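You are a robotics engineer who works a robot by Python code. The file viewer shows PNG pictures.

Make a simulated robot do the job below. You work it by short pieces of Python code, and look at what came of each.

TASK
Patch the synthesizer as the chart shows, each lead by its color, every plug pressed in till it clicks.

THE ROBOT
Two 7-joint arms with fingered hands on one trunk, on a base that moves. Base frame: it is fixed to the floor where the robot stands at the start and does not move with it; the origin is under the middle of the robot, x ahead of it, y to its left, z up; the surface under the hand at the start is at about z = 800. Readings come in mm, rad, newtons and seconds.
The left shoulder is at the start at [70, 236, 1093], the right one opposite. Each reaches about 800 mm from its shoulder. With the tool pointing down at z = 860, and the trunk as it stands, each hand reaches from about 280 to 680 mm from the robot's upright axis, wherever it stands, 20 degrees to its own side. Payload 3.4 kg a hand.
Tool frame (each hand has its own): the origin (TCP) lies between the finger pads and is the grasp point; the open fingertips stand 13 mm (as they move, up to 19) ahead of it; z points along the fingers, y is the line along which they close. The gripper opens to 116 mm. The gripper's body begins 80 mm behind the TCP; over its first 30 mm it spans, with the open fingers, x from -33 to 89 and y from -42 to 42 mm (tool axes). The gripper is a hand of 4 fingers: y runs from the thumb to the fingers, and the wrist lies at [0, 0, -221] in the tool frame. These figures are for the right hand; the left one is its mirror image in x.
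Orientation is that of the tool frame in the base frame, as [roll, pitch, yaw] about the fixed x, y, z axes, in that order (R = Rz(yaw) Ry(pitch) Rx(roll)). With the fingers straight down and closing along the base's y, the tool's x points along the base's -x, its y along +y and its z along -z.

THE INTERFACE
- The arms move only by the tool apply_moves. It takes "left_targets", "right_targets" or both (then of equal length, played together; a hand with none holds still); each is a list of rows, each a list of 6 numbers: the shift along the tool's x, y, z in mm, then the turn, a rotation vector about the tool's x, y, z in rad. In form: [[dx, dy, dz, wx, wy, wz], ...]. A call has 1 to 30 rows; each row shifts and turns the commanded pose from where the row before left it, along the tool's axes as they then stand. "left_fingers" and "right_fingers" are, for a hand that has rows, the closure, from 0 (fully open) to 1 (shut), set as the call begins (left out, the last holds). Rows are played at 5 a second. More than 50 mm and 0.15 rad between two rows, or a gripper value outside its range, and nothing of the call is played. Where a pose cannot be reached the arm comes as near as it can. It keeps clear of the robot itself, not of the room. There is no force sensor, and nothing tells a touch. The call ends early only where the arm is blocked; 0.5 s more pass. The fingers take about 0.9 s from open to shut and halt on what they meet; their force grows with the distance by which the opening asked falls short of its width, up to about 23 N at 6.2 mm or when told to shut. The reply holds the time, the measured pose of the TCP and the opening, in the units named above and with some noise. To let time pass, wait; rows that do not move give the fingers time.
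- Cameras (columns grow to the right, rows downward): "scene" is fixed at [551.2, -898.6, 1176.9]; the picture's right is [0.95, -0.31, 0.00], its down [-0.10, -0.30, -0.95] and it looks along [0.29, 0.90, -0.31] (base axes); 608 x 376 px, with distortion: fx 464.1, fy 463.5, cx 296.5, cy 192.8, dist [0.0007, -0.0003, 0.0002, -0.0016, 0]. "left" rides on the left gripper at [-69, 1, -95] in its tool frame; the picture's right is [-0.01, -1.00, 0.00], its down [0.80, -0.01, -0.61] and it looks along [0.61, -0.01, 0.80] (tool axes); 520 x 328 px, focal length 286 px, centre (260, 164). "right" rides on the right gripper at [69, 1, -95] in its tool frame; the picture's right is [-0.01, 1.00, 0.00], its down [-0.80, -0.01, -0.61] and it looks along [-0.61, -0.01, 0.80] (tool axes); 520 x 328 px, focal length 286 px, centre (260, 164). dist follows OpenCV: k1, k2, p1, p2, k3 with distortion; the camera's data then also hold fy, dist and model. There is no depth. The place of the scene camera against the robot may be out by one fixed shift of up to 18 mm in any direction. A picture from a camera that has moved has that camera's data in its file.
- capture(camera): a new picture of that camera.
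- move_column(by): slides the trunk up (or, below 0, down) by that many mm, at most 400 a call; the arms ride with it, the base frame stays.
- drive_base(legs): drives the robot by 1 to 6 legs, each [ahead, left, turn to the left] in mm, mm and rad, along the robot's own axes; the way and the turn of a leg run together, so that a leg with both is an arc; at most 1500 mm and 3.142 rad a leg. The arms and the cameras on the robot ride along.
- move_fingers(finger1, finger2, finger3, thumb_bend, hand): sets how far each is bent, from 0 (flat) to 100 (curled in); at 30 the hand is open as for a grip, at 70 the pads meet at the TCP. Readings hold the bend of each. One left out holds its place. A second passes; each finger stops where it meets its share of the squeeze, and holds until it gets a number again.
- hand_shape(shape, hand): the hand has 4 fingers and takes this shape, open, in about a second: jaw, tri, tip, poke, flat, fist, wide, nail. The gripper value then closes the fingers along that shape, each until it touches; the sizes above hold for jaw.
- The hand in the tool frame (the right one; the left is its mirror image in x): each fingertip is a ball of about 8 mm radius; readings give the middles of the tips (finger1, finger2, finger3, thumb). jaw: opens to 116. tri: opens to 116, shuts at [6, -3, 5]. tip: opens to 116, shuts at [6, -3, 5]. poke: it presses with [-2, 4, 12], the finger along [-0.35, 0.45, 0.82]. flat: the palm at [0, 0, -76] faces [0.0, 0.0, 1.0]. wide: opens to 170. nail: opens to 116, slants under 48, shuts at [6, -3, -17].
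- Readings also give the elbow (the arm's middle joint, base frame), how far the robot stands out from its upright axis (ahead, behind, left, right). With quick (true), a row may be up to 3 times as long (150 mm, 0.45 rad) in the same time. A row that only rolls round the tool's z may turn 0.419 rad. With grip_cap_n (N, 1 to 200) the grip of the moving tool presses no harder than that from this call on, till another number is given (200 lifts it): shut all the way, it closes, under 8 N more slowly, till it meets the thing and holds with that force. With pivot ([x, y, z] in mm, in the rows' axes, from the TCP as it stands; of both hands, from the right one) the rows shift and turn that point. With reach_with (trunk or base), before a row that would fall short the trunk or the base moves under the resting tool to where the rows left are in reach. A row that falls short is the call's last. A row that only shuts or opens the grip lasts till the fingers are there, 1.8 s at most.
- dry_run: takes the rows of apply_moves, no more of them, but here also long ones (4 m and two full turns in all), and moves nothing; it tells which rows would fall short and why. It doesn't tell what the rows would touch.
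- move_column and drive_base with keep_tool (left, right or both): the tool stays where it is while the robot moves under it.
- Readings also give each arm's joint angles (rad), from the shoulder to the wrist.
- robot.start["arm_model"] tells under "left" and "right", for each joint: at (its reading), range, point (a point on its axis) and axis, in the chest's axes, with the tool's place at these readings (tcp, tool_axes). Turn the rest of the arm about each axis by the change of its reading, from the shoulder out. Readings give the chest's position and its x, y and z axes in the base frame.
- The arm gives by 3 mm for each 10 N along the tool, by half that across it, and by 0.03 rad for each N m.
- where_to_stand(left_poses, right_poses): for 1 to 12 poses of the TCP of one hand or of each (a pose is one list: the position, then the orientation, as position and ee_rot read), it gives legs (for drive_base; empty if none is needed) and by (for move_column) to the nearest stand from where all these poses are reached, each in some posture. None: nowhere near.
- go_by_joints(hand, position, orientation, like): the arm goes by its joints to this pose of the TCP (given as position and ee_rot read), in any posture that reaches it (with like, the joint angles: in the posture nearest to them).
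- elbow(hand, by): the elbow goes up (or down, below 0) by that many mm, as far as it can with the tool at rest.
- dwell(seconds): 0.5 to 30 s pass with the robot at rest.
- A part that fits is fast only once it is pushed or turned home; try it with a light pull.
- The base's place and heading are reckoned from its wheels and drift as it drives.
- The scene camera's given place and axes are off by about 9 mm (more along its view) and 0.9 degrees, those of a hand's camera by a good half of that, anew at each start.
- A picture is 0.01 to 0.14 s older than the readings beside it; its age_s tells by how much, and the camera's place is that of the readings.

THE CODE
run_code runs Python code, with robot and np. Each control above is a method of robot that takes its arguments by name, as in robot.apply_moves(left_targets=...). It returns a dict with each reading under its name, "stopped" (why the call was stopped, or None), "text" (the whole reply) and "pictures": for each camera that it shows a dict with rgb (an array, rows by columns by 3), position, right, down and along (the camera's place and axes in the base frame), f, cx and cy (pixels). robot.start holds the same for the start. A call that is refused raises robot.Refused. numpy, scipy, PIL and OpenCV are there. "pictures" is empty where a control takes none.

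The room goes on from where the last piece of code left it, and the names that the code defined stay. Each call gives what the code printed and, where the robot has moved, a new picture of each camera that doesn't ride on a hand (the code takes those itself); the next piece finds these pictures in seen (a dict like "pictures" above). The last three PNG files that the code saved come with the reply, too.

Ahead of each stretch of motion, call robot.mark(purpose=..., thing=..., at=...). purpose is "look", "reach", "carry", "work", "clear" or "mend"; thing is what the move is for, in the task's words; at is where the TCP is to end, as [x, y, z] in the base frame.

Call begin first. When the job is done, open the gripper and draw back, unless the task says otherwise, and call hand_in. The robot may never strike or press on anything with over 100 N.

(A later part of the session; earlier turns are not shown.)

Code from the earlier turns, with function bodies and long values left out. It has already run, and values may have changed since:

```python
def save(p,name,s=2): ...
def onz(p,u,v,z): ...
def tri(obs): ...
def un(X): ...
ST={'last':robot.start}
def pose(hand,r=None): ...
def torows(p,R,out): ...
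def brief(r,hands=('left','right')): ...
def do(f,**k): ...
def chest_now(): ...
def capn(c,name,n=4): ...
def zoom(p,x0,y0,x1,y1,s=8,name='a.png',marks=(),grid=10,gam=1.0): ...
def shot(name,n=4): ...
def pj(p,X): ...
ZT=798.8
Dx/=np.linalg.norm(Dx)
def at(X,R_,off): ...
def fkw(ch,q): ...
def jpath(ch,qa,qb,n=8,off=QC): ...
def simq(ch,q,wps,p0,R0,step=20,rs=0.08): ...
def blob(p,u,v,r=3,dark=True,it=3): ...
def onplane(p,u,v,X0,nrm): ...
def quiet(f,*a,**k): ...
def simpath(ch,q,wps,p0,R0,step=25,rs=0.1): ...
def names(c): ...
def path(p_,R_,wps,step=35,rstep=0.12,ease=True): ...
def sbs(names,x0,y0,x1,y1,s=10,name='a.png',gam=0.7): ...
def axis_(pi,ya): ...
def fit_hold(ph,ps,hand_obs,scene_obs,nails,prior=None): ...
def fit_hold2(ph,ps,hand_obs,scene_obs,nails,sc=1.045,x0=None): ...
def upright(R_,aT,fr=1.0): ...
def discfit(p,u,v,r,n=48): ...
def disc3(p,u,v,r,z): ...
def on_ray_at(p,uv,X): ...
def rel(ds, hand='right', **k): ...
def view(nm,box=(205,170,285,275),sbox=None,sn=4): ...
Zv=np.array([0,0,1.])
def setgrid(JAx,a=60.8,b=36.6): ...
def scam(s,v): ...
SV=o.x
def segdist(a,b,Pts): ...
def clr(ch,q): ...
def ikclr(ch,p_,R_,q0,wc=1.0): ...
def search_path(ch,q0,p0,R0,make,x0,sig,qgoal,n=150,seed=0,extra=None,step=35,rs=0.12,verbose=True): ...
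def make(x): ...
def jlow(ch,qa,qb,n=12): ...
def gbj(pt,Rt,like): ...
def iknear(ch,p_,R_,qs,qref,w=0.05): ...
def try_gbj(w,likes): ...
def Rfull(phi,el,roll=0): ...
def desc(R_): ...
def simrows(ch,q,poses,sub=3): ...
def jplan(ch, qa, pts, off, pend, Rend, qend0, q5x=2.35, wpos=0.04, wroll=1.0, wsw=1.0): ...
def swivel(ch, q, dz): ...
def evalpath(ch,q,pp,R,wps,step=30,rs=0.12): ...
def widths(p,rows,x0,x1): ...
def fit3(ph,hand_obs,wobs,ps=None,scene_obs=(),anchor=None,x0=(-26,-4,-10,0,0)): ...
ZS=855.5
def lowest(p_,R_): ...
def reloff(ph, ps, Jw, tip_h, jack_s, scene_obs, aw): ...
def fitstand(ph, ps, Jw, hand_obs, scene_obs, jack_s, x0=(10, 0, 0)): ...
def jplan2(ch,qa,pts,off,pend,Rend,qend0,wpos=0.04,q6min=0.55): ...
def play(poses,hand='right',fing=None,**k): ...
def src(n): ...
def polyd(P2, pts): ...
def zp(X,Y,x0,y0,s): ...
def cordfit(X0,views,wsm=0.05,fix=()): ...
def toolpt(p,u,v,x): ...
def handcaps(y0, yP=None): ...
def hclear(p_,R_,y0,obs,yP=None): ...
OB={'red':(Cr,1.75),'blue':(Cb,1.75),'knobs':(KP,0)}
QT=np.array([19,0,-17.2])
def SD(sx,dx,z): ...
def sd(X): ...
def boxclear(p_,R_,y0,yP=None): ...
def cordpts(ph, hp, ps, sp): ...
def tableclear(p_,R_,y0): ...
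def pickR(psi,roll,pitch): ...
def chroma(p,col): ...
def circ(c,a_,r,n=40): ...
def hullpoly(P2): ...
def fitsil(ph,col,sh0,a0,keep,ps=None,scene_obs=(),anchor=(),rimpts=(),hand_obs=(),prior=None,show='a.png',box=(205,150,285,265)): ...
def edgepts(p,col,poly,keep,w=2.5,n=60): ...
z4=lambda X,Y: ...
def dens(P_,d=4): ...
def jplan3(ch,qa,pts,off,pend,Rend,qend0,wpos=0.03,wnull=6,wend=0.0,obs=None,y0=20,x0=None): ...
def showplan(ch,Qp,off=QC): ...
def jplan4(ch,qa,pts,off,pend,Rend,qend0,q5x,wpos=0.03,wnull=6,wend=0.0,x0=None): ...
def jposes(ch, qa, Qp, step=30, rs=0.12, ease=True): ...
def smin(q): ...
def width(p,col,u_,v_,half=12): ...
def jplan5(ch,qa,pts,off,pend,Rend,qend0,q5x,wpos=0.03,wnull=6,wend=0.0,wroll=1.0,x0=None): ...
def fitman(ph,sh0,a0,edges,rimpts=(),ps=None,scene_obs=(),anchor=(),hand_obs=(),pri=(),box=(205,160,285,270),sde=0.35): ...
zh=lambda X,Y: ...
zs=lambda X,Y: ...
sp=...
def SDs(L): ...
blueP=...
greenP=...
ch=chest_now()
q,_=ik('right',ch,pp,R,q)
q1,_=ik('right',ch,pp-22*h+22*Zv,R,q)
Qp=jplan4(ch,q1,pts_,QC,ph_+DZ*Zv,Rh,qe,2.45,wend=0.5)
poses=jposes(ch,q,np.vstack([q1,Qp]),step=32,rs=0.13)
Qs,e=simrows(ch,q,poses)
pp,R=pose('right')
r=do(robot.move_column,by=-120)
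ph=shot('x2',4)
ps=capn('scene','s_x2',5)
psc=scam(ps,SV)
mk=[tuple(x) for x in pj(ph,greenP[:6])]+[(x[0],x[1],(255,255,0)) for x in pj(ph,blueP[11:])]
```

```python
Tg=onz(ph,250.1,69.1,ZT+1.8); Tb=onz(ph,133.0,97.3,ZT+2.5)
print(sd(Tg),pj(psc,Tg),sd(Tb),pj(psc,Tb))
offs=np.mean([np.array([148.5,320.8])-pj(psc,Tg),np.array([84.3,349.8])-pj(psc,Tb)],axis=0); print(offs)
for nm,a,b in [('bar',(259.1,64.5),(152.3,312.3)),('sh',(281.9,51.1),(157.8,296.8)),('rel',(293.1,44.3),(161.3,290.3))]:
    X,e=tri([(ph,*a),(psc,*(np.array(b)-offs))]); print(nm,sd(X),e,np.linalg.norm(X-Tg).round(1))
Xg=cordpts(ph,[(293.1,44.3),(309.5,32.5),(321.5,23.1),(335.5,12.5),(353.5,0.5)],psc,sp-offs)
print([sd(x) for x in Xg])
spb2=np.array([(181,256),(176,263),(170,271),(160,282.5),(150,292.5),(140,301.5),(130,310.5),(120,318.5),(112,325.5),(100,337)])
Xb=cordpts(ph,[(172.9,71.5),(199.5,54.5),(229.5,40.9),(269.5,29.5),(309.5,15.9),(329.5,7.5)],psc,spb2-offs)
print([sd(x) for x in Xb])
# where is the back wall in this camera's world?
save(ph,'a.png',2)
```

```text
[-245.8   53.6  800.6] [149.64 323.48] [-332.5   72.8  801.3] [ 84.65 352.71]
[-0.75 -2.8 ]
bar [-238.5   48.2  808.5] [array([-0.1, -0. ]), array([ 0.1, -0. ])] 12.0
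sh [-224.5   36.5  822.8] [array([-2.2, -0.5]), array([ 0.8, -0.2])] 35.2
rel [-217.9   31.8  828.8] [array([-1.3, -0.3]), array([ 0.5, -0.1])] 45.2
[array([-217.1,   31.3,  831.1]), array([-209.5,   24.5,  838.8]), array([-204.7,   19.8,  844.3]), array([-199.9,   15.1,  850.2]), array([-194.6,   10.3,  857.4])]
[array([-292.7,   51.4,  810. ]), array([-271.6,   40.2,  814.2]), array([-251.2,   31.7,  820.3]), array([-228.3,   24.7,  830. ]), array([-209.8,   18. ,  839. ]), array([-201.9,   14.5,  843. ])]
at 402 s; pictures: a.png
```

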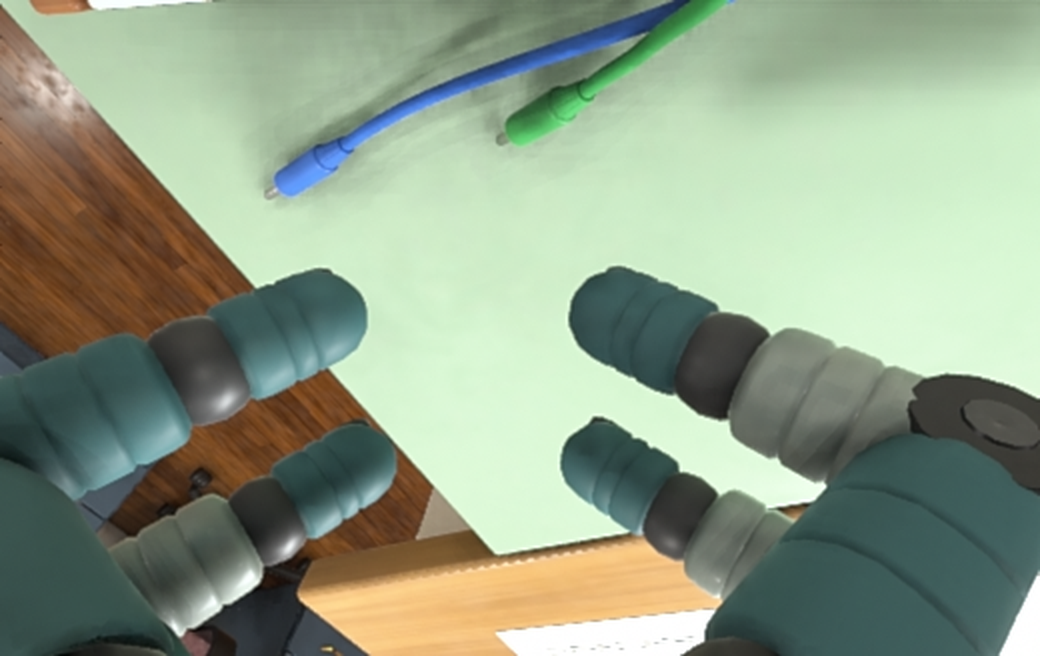

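```python
print([sd(onz(ph,u_,v_,ZS)) for u_,v_ in [(50,5),(75,3.5),(100,2)]])
greenP[:5]=SDs([(-245.8,53.6,800.6),(-217.6,31.6,829.5),(-209.5,24.5,838.8),(-204.7,19.8,844.3),(-194.6,10.3,857.4)])
blueP[13:]=SDs([(-196,11.5,847),(-209.8,18,839),(-228.3,24.7,830),(-251.2,31.7,820.3),(-271.6,40.2,814.2),(-292.7,51.4,810),(-332.5,72.8,801.3)])
OB['blue']=(dens(blueP,3),2.0); OB['green']=(dens(greenP,3),2.0)
G=dens(greenP[1:],1.0); T0=greenP[0]; aG=(greenP[0]-greenP[1]); aG/=np.linalg.norm(aG)
ob2={'blue':(OB['blue'][0][60:],2.0),'knobs':OB['knobs'],'gfar':(G[8::3],2.)}
res=[]
for L in (4,8,12,16):
    X=T0-aG*(36-L)
    for psi in range(-50,-10,5):
        for roll in range(-25,1,5):
            for pitch in (-5,0,5,10):
                R_=pickR(psi,roll,pitch)
                dy=np.degrees(np.arcsin(-aG@R_[:,1]))
                if abs(dy)>30: continue
                y0=13.25/np.cos(np.radians(dy))+3.5
                p_,_=at(X,R_,QT+[0,0,1])
                bc=boxclear(p_,R_,y0); tc=tableclear(p_,R_,y0)
                if min(bc[0],tc[0])<1: continue
                hc=hclear(p_,R_,y0,ob2)
                res.append((float(min(bc[0],tc[0],hc['blue'][0]+3,hc['gfar'][0]+1)),L,psi,roll,pitch,round(dy),[(float(a),b) for a,b in (bc,tc,hc['blue'],hc['gfar'])]))
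res.sort(key=lambda x:-x[0])
for x in res[:12]: print(x)
```

```text
[array([-316.2,    7.1,  855.5]), array([-304.3,    7. ,  855.5]), array([-292.8,    6.9,  855.5])]
(5.2, 8, -15, -15, -5, 30, [(13.4, 'Q+p'), (5.2, 'Q+n'), (2.2, 'Q-d'), (9.5, 'Q+p')])
(5.2, 8, -15, -15, 0, 30, [(16.2, 'Q+p'), (5.2, 'P+n'), (2.3, 'Q-d'), (10.5, 'Q+d')])
(5.0, 4, -15, -20, 0, 25, [(14.2, 'Q+p'), (6.9, 'P+n'), (2.0, 'Q-d'), (5.8, 'cam')])
(4.9, 4, -15, -20, -5, 25, [(11.0, 'Q+p'), (6.9, 'Q+n'), (1.9, 'Q-d'), (6.0, 'cam')])
(4.6, 4, -15, -15, -5, 30, [(11.5, 'Q+p'), (7.7, 'Q+n'), (1.6, 'Q-d'), (8.9, 'Q+d')])
(4.6, 4, -15, -15, 0, 30, [(14.3, 'Q+p'), (7.7, 'P+n'), (1.6, 'Q-d'), (9.0, 'Q+d')])
(4.5, 4, -15, -15, 5, 30, [(16.6, 'Q+p'), (4.5, 'P+n'), (1.7, 'Q-d'), (9.2, 'Q+d')])
(4.4, 8, -15, -20, -5, 25, [(12.8, 'Q+p'), (4.4, 'Q+n'), (2.6, 'Q-d'), (7.5, 'cam')])
(4.4, 8, -15, -20, 0, 25, [(16.1, 'Q+p'), (4.4, 'P+n'), (2.6, 'Q-d'), (7.2, 'cam')])
(4.2, 8, -20, -20, 0, 23, [(21.6, 'cam'), (4.5, 'P+n'), (1.2, 'Q-d'), (3.7, 'cam')])
(3.8, 4, -15, -20, 5, 25, [(16.5, 'Q+p'), (3.8, 'P+n'), (2.0, 'Q-d'), (8.0, 'cam')])
(3.8, 8, -20, -15, -5, 28, [(18.1, 'Q+p'), (5.3, 'Q+n'), (0.8, 'Q-d'), (9.9, 'cam')])
at 402 s; pictures: none, as the robot has not moved
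```

```python
ch=chest_now(); q=np.array(ST['last']['right_joint angles']); pp,R=pose('right')
Rg=pickR(-20,-17,0); Xg=T0-aG*(36-9); pg,_=at(Xg,Rg,QT+[0,0,1])
wps=[(pg-45*Rg[:,2]+3*Dx,Rg),(pg,Rg)]
poses=path(pp,R,wps,18,0.08)
for p_,R_ in poses: print(sd(p_+R_@QT),{k:(float(v[0]),v[1]) for k,v in hclear(p_,R_,19.5,{**ob2,'green':(dens(greenP[:2],2),4.75)}).items() if v[0]<15},boxclear(p_-7*Dx,R_,19.5),tableclear(p_,R_,19.5))
robot.mark(purpose='reach',thing='free plug of the green lead',at=[float(x) for x in pg])
r=play(poses,fing=0.77); print(r['right_fingertips'])
ph=shot('x3',3); ps=capn('scene','s_x3',4)
zoom(ph,130,60,390,260,s=4,name='a.png',marks=[tuple(pj(ph,ph['t']+ph['R']@QT))]+[(x[0],x[1],(255,255,0)) for x in pj(ph,greenP[:5])]); zoom(ps,90,220,230,360,s=6,name='b.png')
```

```text
[-228.3   48.   891.6] {} (np.float64(42.5), 'Q+d') (np.float64(78.2), 'Q+n')
[-221.8   45.2  876. ] {} (np.float64(31.3), 'Q+d') (np.float64(62.0), 'Q+n')
[-216.2   42.5  860.3] {'gfar': (14.0, 'Q+d')} (np.float64(18.5), 'Q+p') (np.float64(45.7), 'Q+n')
[-221.3   41.8  843.6] {'blue': (12.8, 'Q+d'), 'gfar': (6.0, 'Q+d'), 'green': (5.9, 'Q+n')} (np.float64(16.3), 'Q+p') (np.float64(29.0), 'Q+n')
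[-226.4   41.   826.9] {'blue': (5.4, 'Q-d'), 'gfar': (8.2, 'Q+d'), 'green': (1.6, 'Q+d')} (np.float64(15.6), 'Q+p') (np.float64(12.3), 'P+n')
[-229.    40.7  818.5] {'blue': (1.1, 'Q-d'), 'gfar': (8.5, 'cam'), 'green': (4.0, 'Q+d')} (np.float64(15.2), 'Q+p') (np.float64(3.9), 'Q+n')
t 403.4 None [240.2 559.6 800.9] [239.5 559.  802.1] [0.148, 1.325, -0.852, 1.215, 1.307, -1.051, -0.698]
[[18.7, 21.2, -17.8], [-18.7, 21.9, -17.1], [-19.4, -21.8, -17.1], [19.3, -21.3, -17.7]]
zoom a.png px = 130-0.5+X/4, 60-0.5+Y/4
zoom b.png px = 90-0.5+X/6, 220-0.5+Y/6
at 403 s; pictures: scene, a.png, b.png
```

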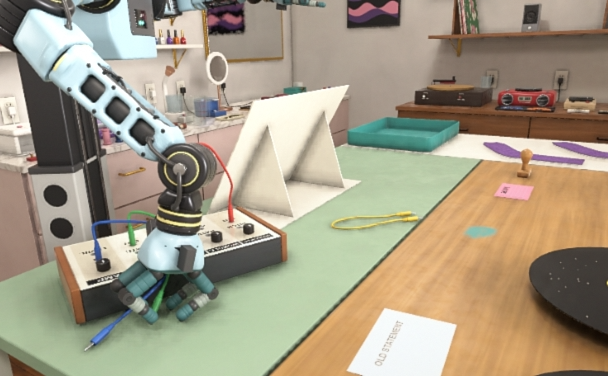

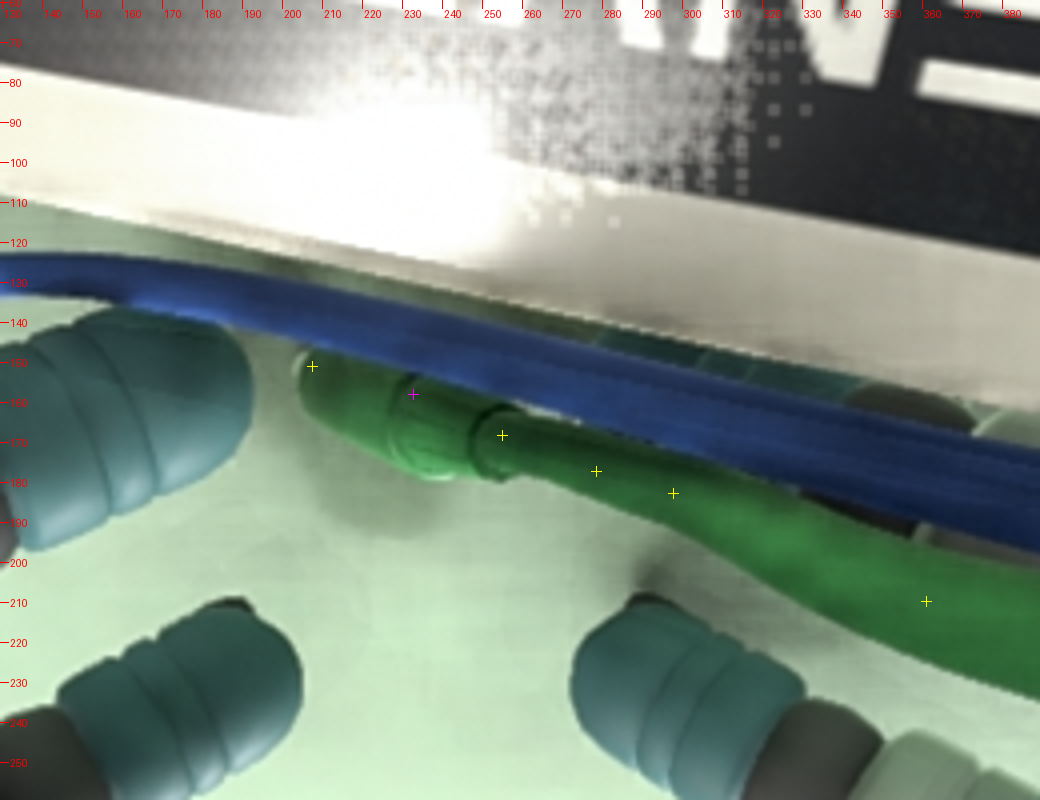

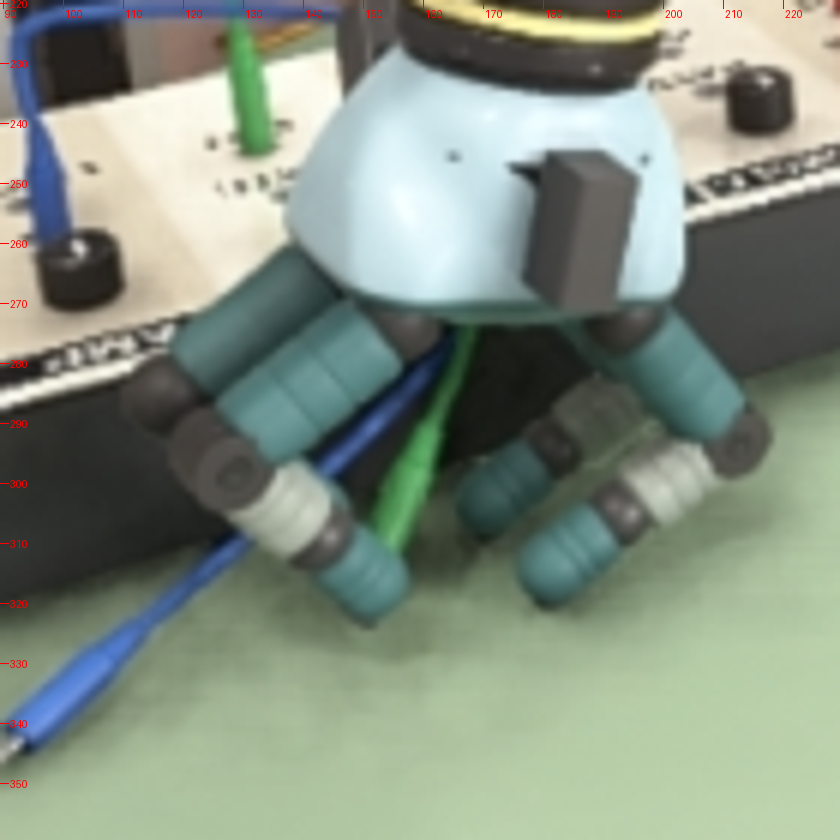

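```python
robot.mark(purpose='reach',thing='free plug of the green lead',at=[float(x) for x in pose('right')[0]])
r=do(robot.apply_moves,right_targets=[[0,0,0,0,0,0]],right_fingers=1.0,grip_cap_n=6)
print(r['t'],r['right_fingertips'],r['right_finger_gap'])
ph=shot('x4',2); ps=capn('scene','s_x4',3)
zoom(ph,130,60,390,260,s=4,name='a.png'); zoom(ps,90,220,230,360,s=6,name='b.png')
```

```text
405.0 [[19.8, 11.1, -17.4], [-18.8, 6.1, -16.0], [-19.6, -7.1, -16.6], [18.4, -10.3, -16.8]] 1.4
zoom a.png px = 130-0.5+X/4, 60-0.5+Y/4
zoom b.png px = 90-0.5+X/6, 220-0.5+Y/6
at 406 s; pictures: scene, a.png, b.png
```

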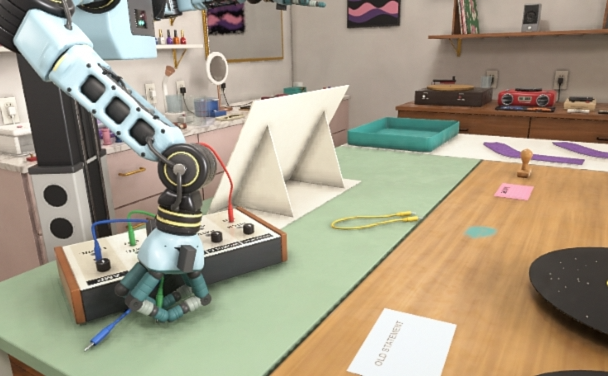

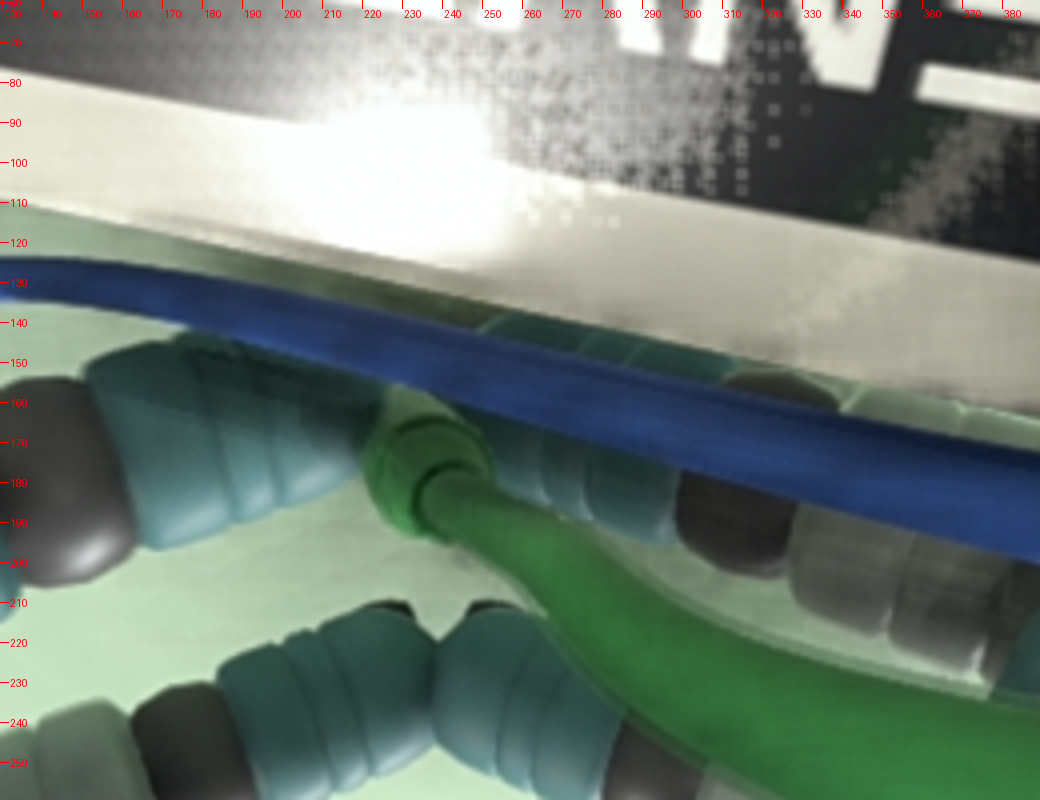

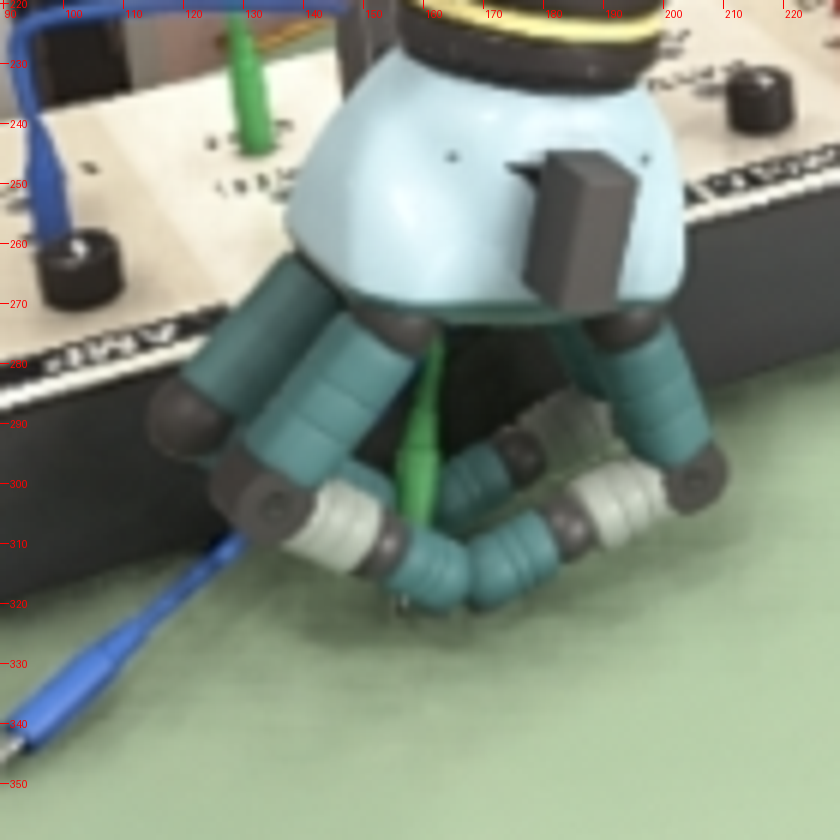

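```python
pp,R=pose('right'); X0=pp+R@QT; print(sd(X0))
R2=pickR(-30,-6,0)
w1=at(X0+5*Zv+6*Dx,R,QT); w2=at(SD(-210,80,821),R2,QT)
robot.mark(purpose='carry',thing='free plug of the green lead',at=[float(x) for x in w2[0]])
r=play(path(pp,R,[w1,w2],12,0.06)); print(r['right_fingertips'])
ph=shot('x5',2); ps=capn('scene','s_x5',3)
save(ph,'a.png',2); zoom(ps,90,190,240,360,s=6,name='b.png')
```

```text
[-228.4   40.7  817.2]
t 407.5 None [240.6 600.4 804.7] [240.4 602.1 803.9] [0.185, 1.257, -0.752, 0.977, 1.51, -1.004, -0.848]
[[18.0, 8.7, -19.1], [-19.6, 5.5, -17.7], [-18.8, -6.2, -18.5], [19.1, -8.9, -19.1]]
zoom b.png px = 90-0.5+X/6, 190-0.5+Y/6
at 408 s; pictures: scene, a.png, b.png
```

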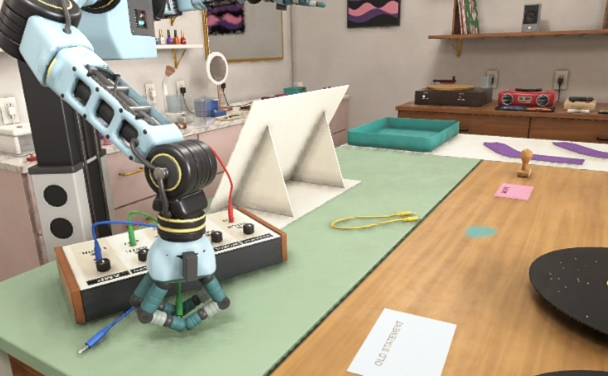

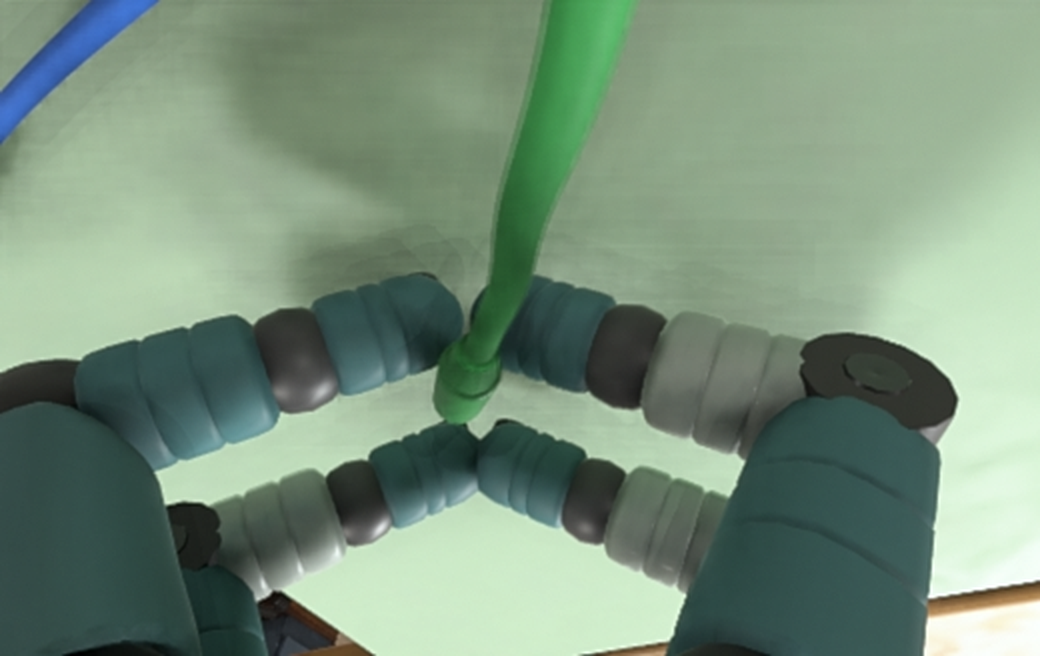

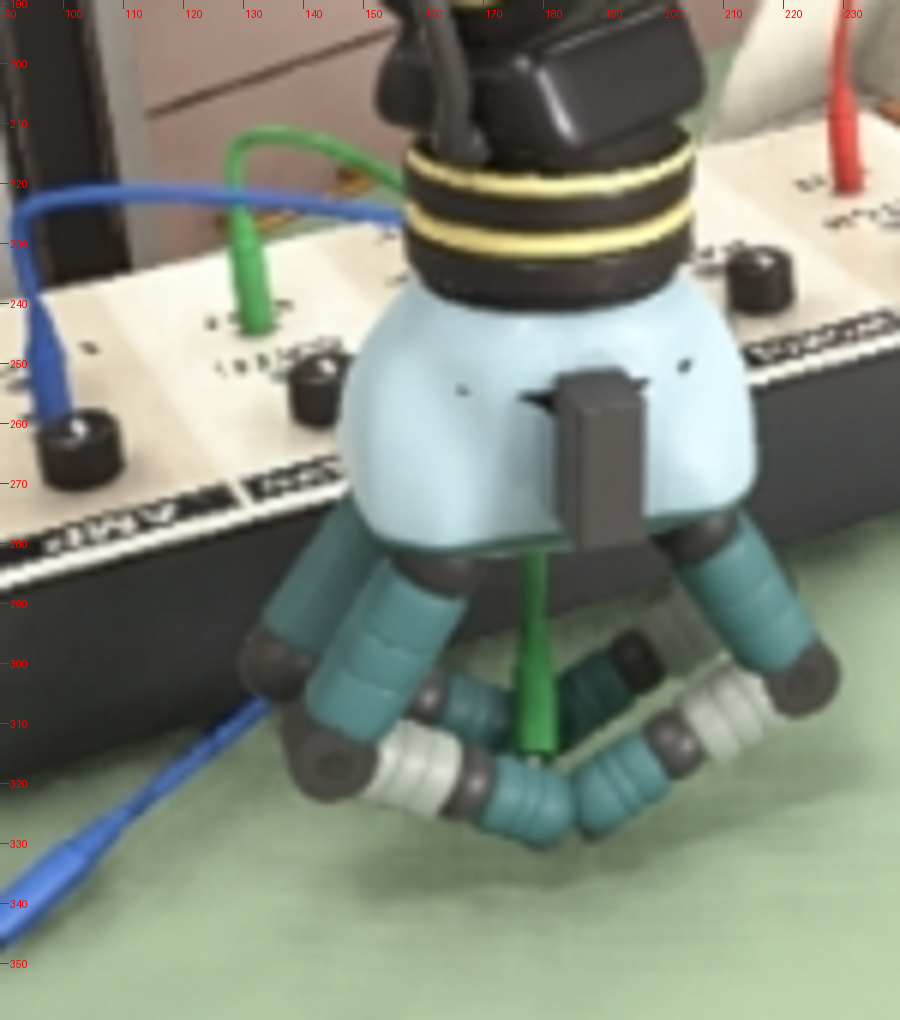

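```python
psc=scam(ps,SV)
for nm,a,b in [('bar',(230,199),(179.2,315)),('sh',(234,186),(178.8,300.5)),('rel',(239.5,175),(178.5,293))]:
    X,e=tri([(ph,*a),(psc,*(np.array(b)-offs))]); print(nm,sd(X),e,(ph['R'].T@(X-ph['t'])).round(1))
Xg=cordpts(ph,[(250,150),(258,125),(264,100),(277,75),(288,45),(295,10)],psc,np.array([(178.5,293),(178.3,280),(178,260),(178,240)])-offs)
for v_ in (150,125,100,75,45,10):
    u_=np.interp(v_,[10,45,75,100,125,150],[295,288,277,264,258,250]); c,w=width(ph,'green',int(u_),v_,half=35); d=3.8*286/w
    Xc=ph['position']+d*(ph['along']+ph['right']*(c-ph['cx'])/286+ph['down']*(v_-ph['cy'])/286); print(v_,round(c,1),round(w,1),sd(Xc))
```

```text
bar [-215.    97.1  821.8] [array([-0.6, -0.1]), array([ 0.2, -0.1])] [ -0.2  -2.5 -17. ]
sh [-208.8   80.3  833.2] [array([-0.1, -0. ]), array([ 0., -0.])] [ 17.    0.9 -28.9]
rel [-205.2   71.   839. ] [array([-1.1, -0.2]), array([ 0.2, -0.1])] [ 26.6   3.1 -35. ]
150 250.5 20.3 [-198.    52.8  853.5]
125 257.2 23.3 [-195.8   45.8  856.5]
100 263.7 28.7 [-193.6   38.9  861.9]
75 272.7 34.6 [-191.9   34.   866.1]
45 283.4 39.4 [-190.5   30.4  868. ]
10 293.5 43.6 [-189.5   27.3  868.8]
at 408 s; pictures: none, as the robot has not moved
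```

```python
pp,R=pose('right')
w1=(pp-9.5*Zv,R)
robot.mark(purpose='carry',thing='free plug of the green lead',at=[float(x) for x in w1[0]])
r=play(path(pp,R,[w1],6,0.06))
r=do(robot.apply_moves,right_targets=[[0,0,0,0,0,0]],right_fingers=0.75,grip_cap_n=10)
ph=shot('x6',3); ps=capn('scene','s_x6',4)
save(ph,'a.png',2); zoom(ps,130,240,240,360,s=8,name='b.png')
```

```text
t 409.0 None [239.8 601.  794.7] [240.6 600.4 795.2] [0.208, 1.213, -0.756, 0.92, 1.492, -1.004, -0.874]
zoom b.png px = 130-0.5+X/8, 240-0.5+Y/8
at 410 s; pictures: scene, a.png, b.png
```

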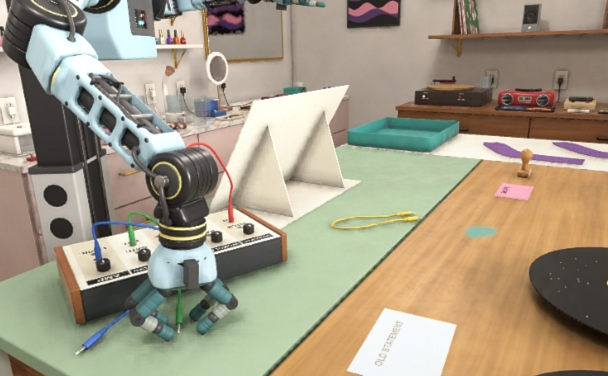

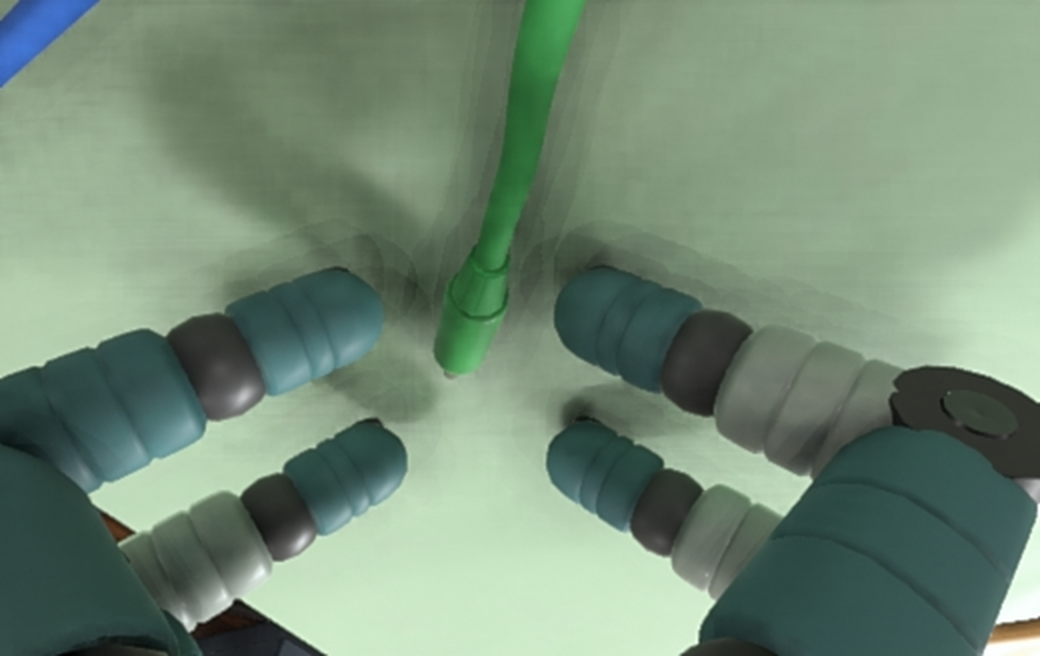

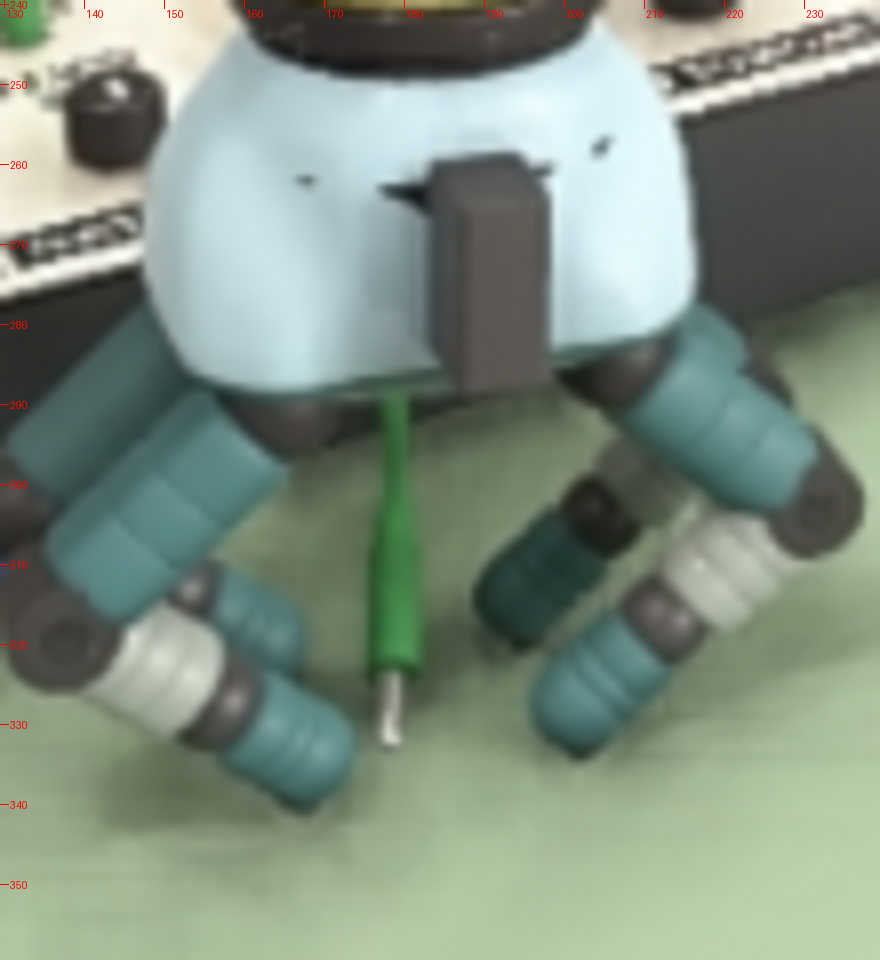

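```python
ph=shot('x6',3); psc=scam(ps,SV)
zoom(ph,195,60,295,200,s=7,name='a.png',grid=5)
Xs=[]
for nm,a,b in [('tip',(225,187),(178.3,332.3)),('bar',(230.5,174),(178.7,322.3)),('sh',(239,148),(179,307)),('rel',(246,129),(179,300))]:
    X,e=tri([(ph,*a),(psc,*(np.array(b)-offs))]); Xs.append(X); print(nm,sd(X),e,(ph['R'].T@(X-ph['t'])).round(1))
for v_ in (120,110,100,90,75,60,45,30,10):
    u_=np.interp(v_,[10,45,75,100,125],[276,268,261,254,247]); c,w=width(ph,'green',int(u_),v_,half=24); d=3.8*286/w
    Xc=ph['position']+d*(ph['along']+ph['right']*(c-ph['cx'])/286+ph['down']*(v_-ph['cy'])/286); print(v_,round(c,1),round(w,1),sd(Xc),np.linalg.norm(Xc-Xs[-1]).round(1))
```

```text
zoom a.png px = 195-0.5+X/7, 60-0.5+Y/7
tip [-220.6  103.1  800.6] [array([-0.3, -0. ]), array([ 0.1, -0. ])] [-5.1 -5.7 -5. ]
bar [-215.2   90.7  807. ] [array([-0.3, -0.1]), array([ 0.1, -0. ])] [  7.7  -2.1 -12. ]
sh [-207.3   71.5  818. ] [array([0.4, 0.1]), array([-0.1, -0. ])] [ 27.4   2.9 -23.6]
rel [-203.4   62.1  822.9] [array([0., 0.]), array([ 0., -0.])] [ 37.2   5.4 -28.9]
120 247.1 16.1 [-201.7   56.5  828.2] 7.8
110 249.9 16.9 [-200.5   53.3  829.5] 11.4
100 253.1 18.1 [-199.1   49.7  832. ] 15.9
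90 256.5 18.9 [-198.    47.1  833. ] 18.8
75 260.4 19.2 [-197.1   44.5  832. ] 20.8
60 263.1 20.8 [-196.    40.8  834.5] 25.3
45 265.5 22.8 [-195.1   37.4  837.5] 29.9
30 268.9 25.5 [-194.    34.2  841.4] 34.7
10 274.5 28.7 [-192.8   31.1  844.8] 39.4
at 410 s; pictures: a.png
```

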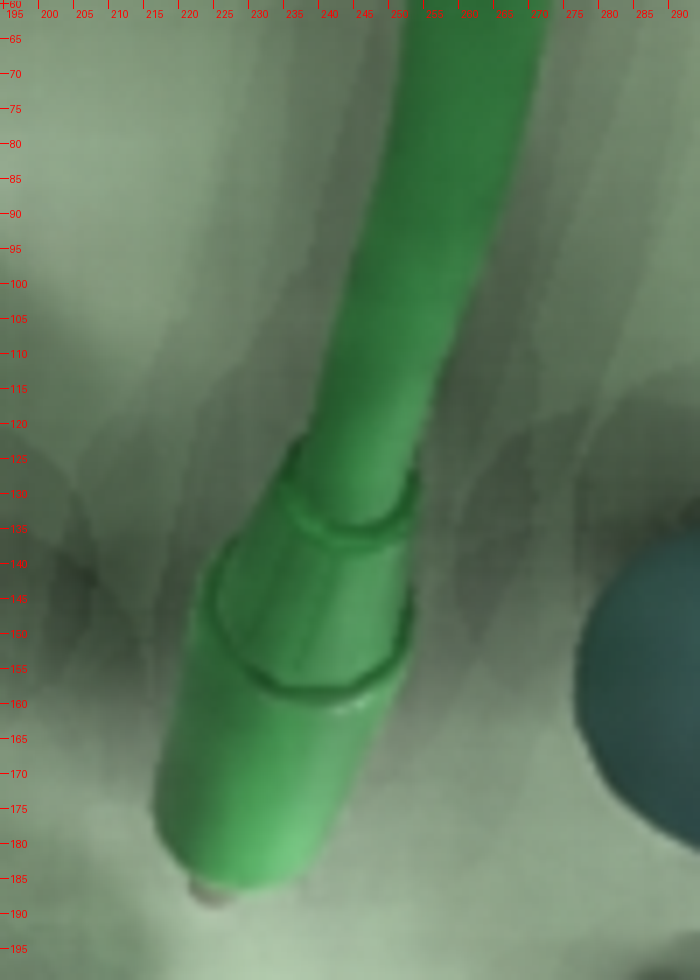

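```python
Xq=SD(-196.9,44.2,832.6); dG=(Xs[3]-Xs[0]); dG/=np.linalg.norm(dG)
for psi,roll,pitch in [(-47,0,6),(-42,-6,6),(-40,-8,6),(-36,-10,6),(-44,-10,6)]:
    R_=pickR(psi,roll,pitch); p_,_=at(Xq,R_,QT)
    print(psi,roll,pitch,'dy %.0f alpha %.0f'%(np.degrees(np.arcsin(dG@R_[:,1])),np.degrees(np.arctan2(-dG@R_[:,2],dG@R_[:,0]))),boxclear(p_-7*Dx,R_,22),tableclear(p_,R_,22),hclear(p_,R_,22,{k:ob2[k] for k in('blue','knobs')}),hclear(p_,R_,22,{'curl':(G[70:],2)}))
```

```text
-47 0 6 dy 0 alpha 21 (np.float64(3.1), 'Q-p') (np.float64(18.2), 'P-n') {'blue': (np.float64(2.0), 'Q-d'), 'knobs': (np.float64(42.5), 'cam')} {'curl': (np.float64(16.4), 'cam')}
-42 -6 6 dy 2 alpha 21 (np.float64(10.1), 'Q-p') (np.float64(16.4), 'P+n') {'blue': (np.float64(5.0), 'Q-d'), 'knobs': (np.float64(41.9), 'cam')} {'curl': (np.float64(12.8), 'cam')}
-40 -8 6 dy 3 alpha 21 (np.float64(13.0), 'Q-p') (np.float64(15.8), 'P+n') {'blue': (np.float64(6.0), 'Q-d'), 'knobs': (np.float64(41.5), 'cam')} {'curl': (np.float64(11.4), 'cam')}
-36 -10 6 dy 6 alpha 22 (np.float64(17.7), 'Q-p') (np.float64(15.3), 'P+n') {'blue': (np.float64(7.7), 'Q-d'), 'knobs': (np.float64(40.5), 'cam')} {'curl': (np.float64(10.1), 'cam')}
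-44 -10 6 dy -1 alpha 21 (np.float64(10.5), 'Q-p') (np.float64(15.3), 'P+n') {'blue': (np.float64(5.0), 'Q-d'), 'knobs': (np.float64(42.2), 'cam')} {'curl': (np.float64(9.2), 'cam')}
at 410 s; pictures: none, as the robot has not moved
```

```python
pp,R=pose('right'); Rq=pickR(-42,-7,6); pq,_=at(Xq,Rq,QT)
robot.mark(purpose='reach',thing='free plug of the green lead',at=[float(x) for x in pq])
r=play(path(pp,R,[(pq,Rq)],14,0.08),fing=0.78)
ph=shot('x7',3); ps=capn('scene','s_x7',3); psc=scam(ps,SV)
zoom(ph,150,80,330,260,s=5,name='a.png',grid=10,marks=[tuple(pj(ph,ph['t']+ph['R']@QT))]+[(x[0],x[1],(255,255,0)) for x in pj(ph,np.array(Xs+[Xq]))]); zoom(ps,130,240,240,360,s=8,name='b.png')
for v_ in (180,170,160,150,140,130,120):
    c,w=width(ph,'green',235,v_,half=20); d=3.8*286/w
    Xc=ph['position']+d*(ph['along']+ph['right']*(c-ph['cx'])/286+ph['down']*(v_-ph['cy'])/286); print(v_,round(c,1),round(w,1),(ph['R'].T@(Xc-ph['t'])).round(1))
print([(ph['R'].T@(X-ph['t'])).round(1) for X in Xs+[Xq]])
```

```text
t 411.9 None [265.9 570.4 814. ] [265.2 570.6 813.7] [0.141, 1.297, -0.728, 1.065, 1.616, -1.1, -0.627]
zoom a.png px = 150-0.5+X/5, 80-0.5+Y/5
zoom b.png px = 130-0.5+X/8, 240-0.5+Y/8
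180 237.3 9.4 [ 0.  -0.1 -6.5]
170 236.8 10.0 [ 7.6  0.3 -9.5]
160 235.0 11.5 [ 19.1   0.8 -18.4]
150 231.4 12.5 [ 26.1   0.4 -22.6]
140 235.3 0.6 [-914.5 -136.5 1430.6]
code294:7: RuntimeWarning: divide by zero encountered in scalar divide
  c,w=width(ph,'green',235,v_,half=20); d=3.8*286/w
code294:8: RuntimeWarning: invalid value encountered in matmul
  Xc=ph['position']+d*(ph['along']+ph['right']*(c-ph['cx'])/286+ph['down']*(v_-ph['cy'])/286); print(v_,round(c,1),round(w,1),(ph['R'].T@(Xc-ph['t'])).round(1))
130 235.0 0.0 [-inf  nan  nan]
120 235.0 0.0 [-inf  nan  nan]
[array([-48.1,  -1.2,   8. ]), array([-33.9,  -0.6,   2.9]), array([-12.2,  -0.2,  -5.8]), array([-1.6,  0. , -9.8]), array([ 18.4,  -0.3, -17.3])]
at 412 s; pictures: scene, a.png, b.png
```

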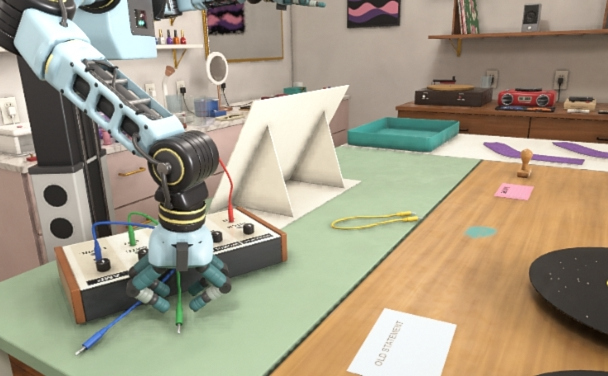

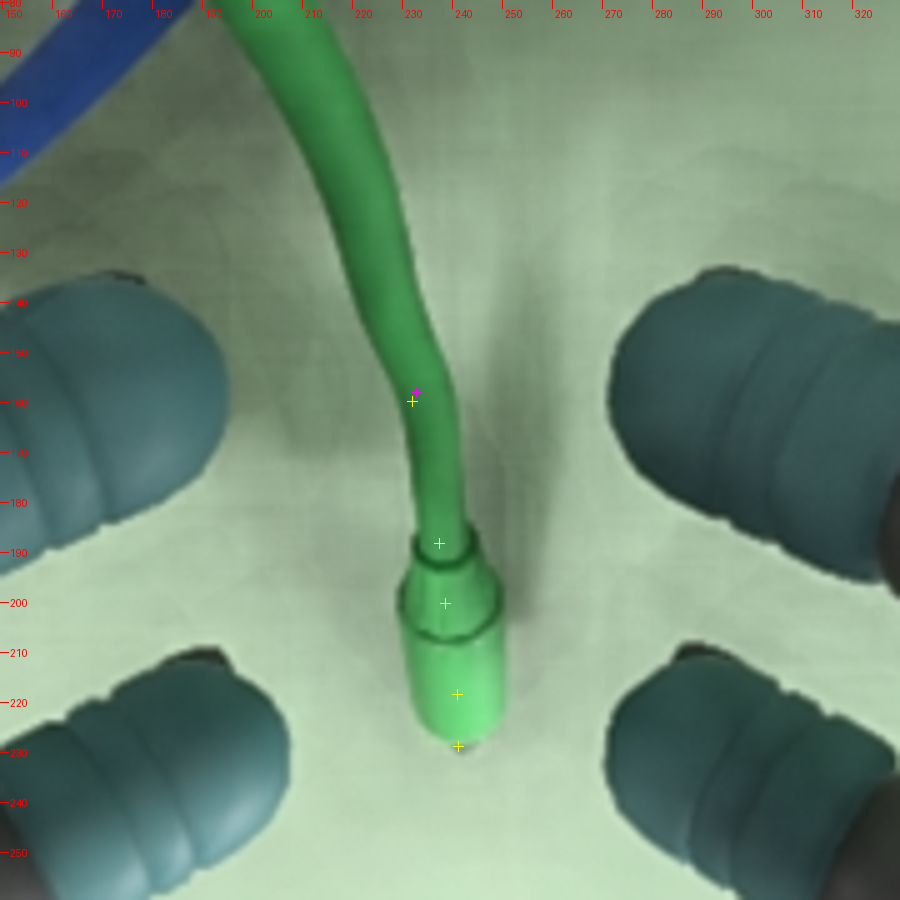

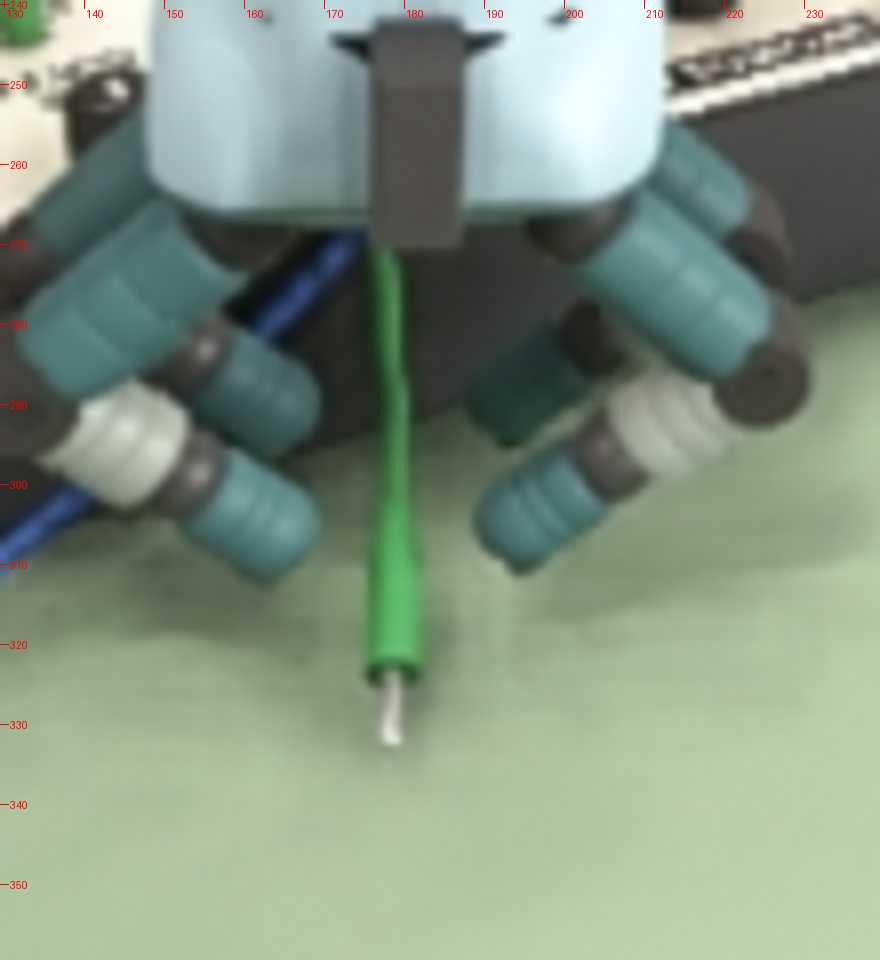

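```python
r=do(robot.apply_moves,right_targets=[[0,0,0,0,0,0]],right_fingers=1.0,grip_cap_n=10)
print(r['t'],r['right_fingertips'])
ph=shot('x8',2); ps=capn('scene','s_x8',3); psc=scam(ps,SV)
zoom(ph,150,80,330,260,s=5,name='a.png',grid=10); zoom(ps,130,240,240,360,s=8,name='b.png')
```

```text
413.6 [[19.0, 9.1, -17.1], [-18.5, 6.9, -16.5], [-18.8, -6.2, -15.2], [19.2, -6.5, -16.9]]
zoom a.png px = 150-0.5+X/5, 80-0.5+Y/5
zoom b.png px = 130-0.5+X/8, 240-0.5+Y/8
at 414 s; pictures: scene, a.png, b.png
```

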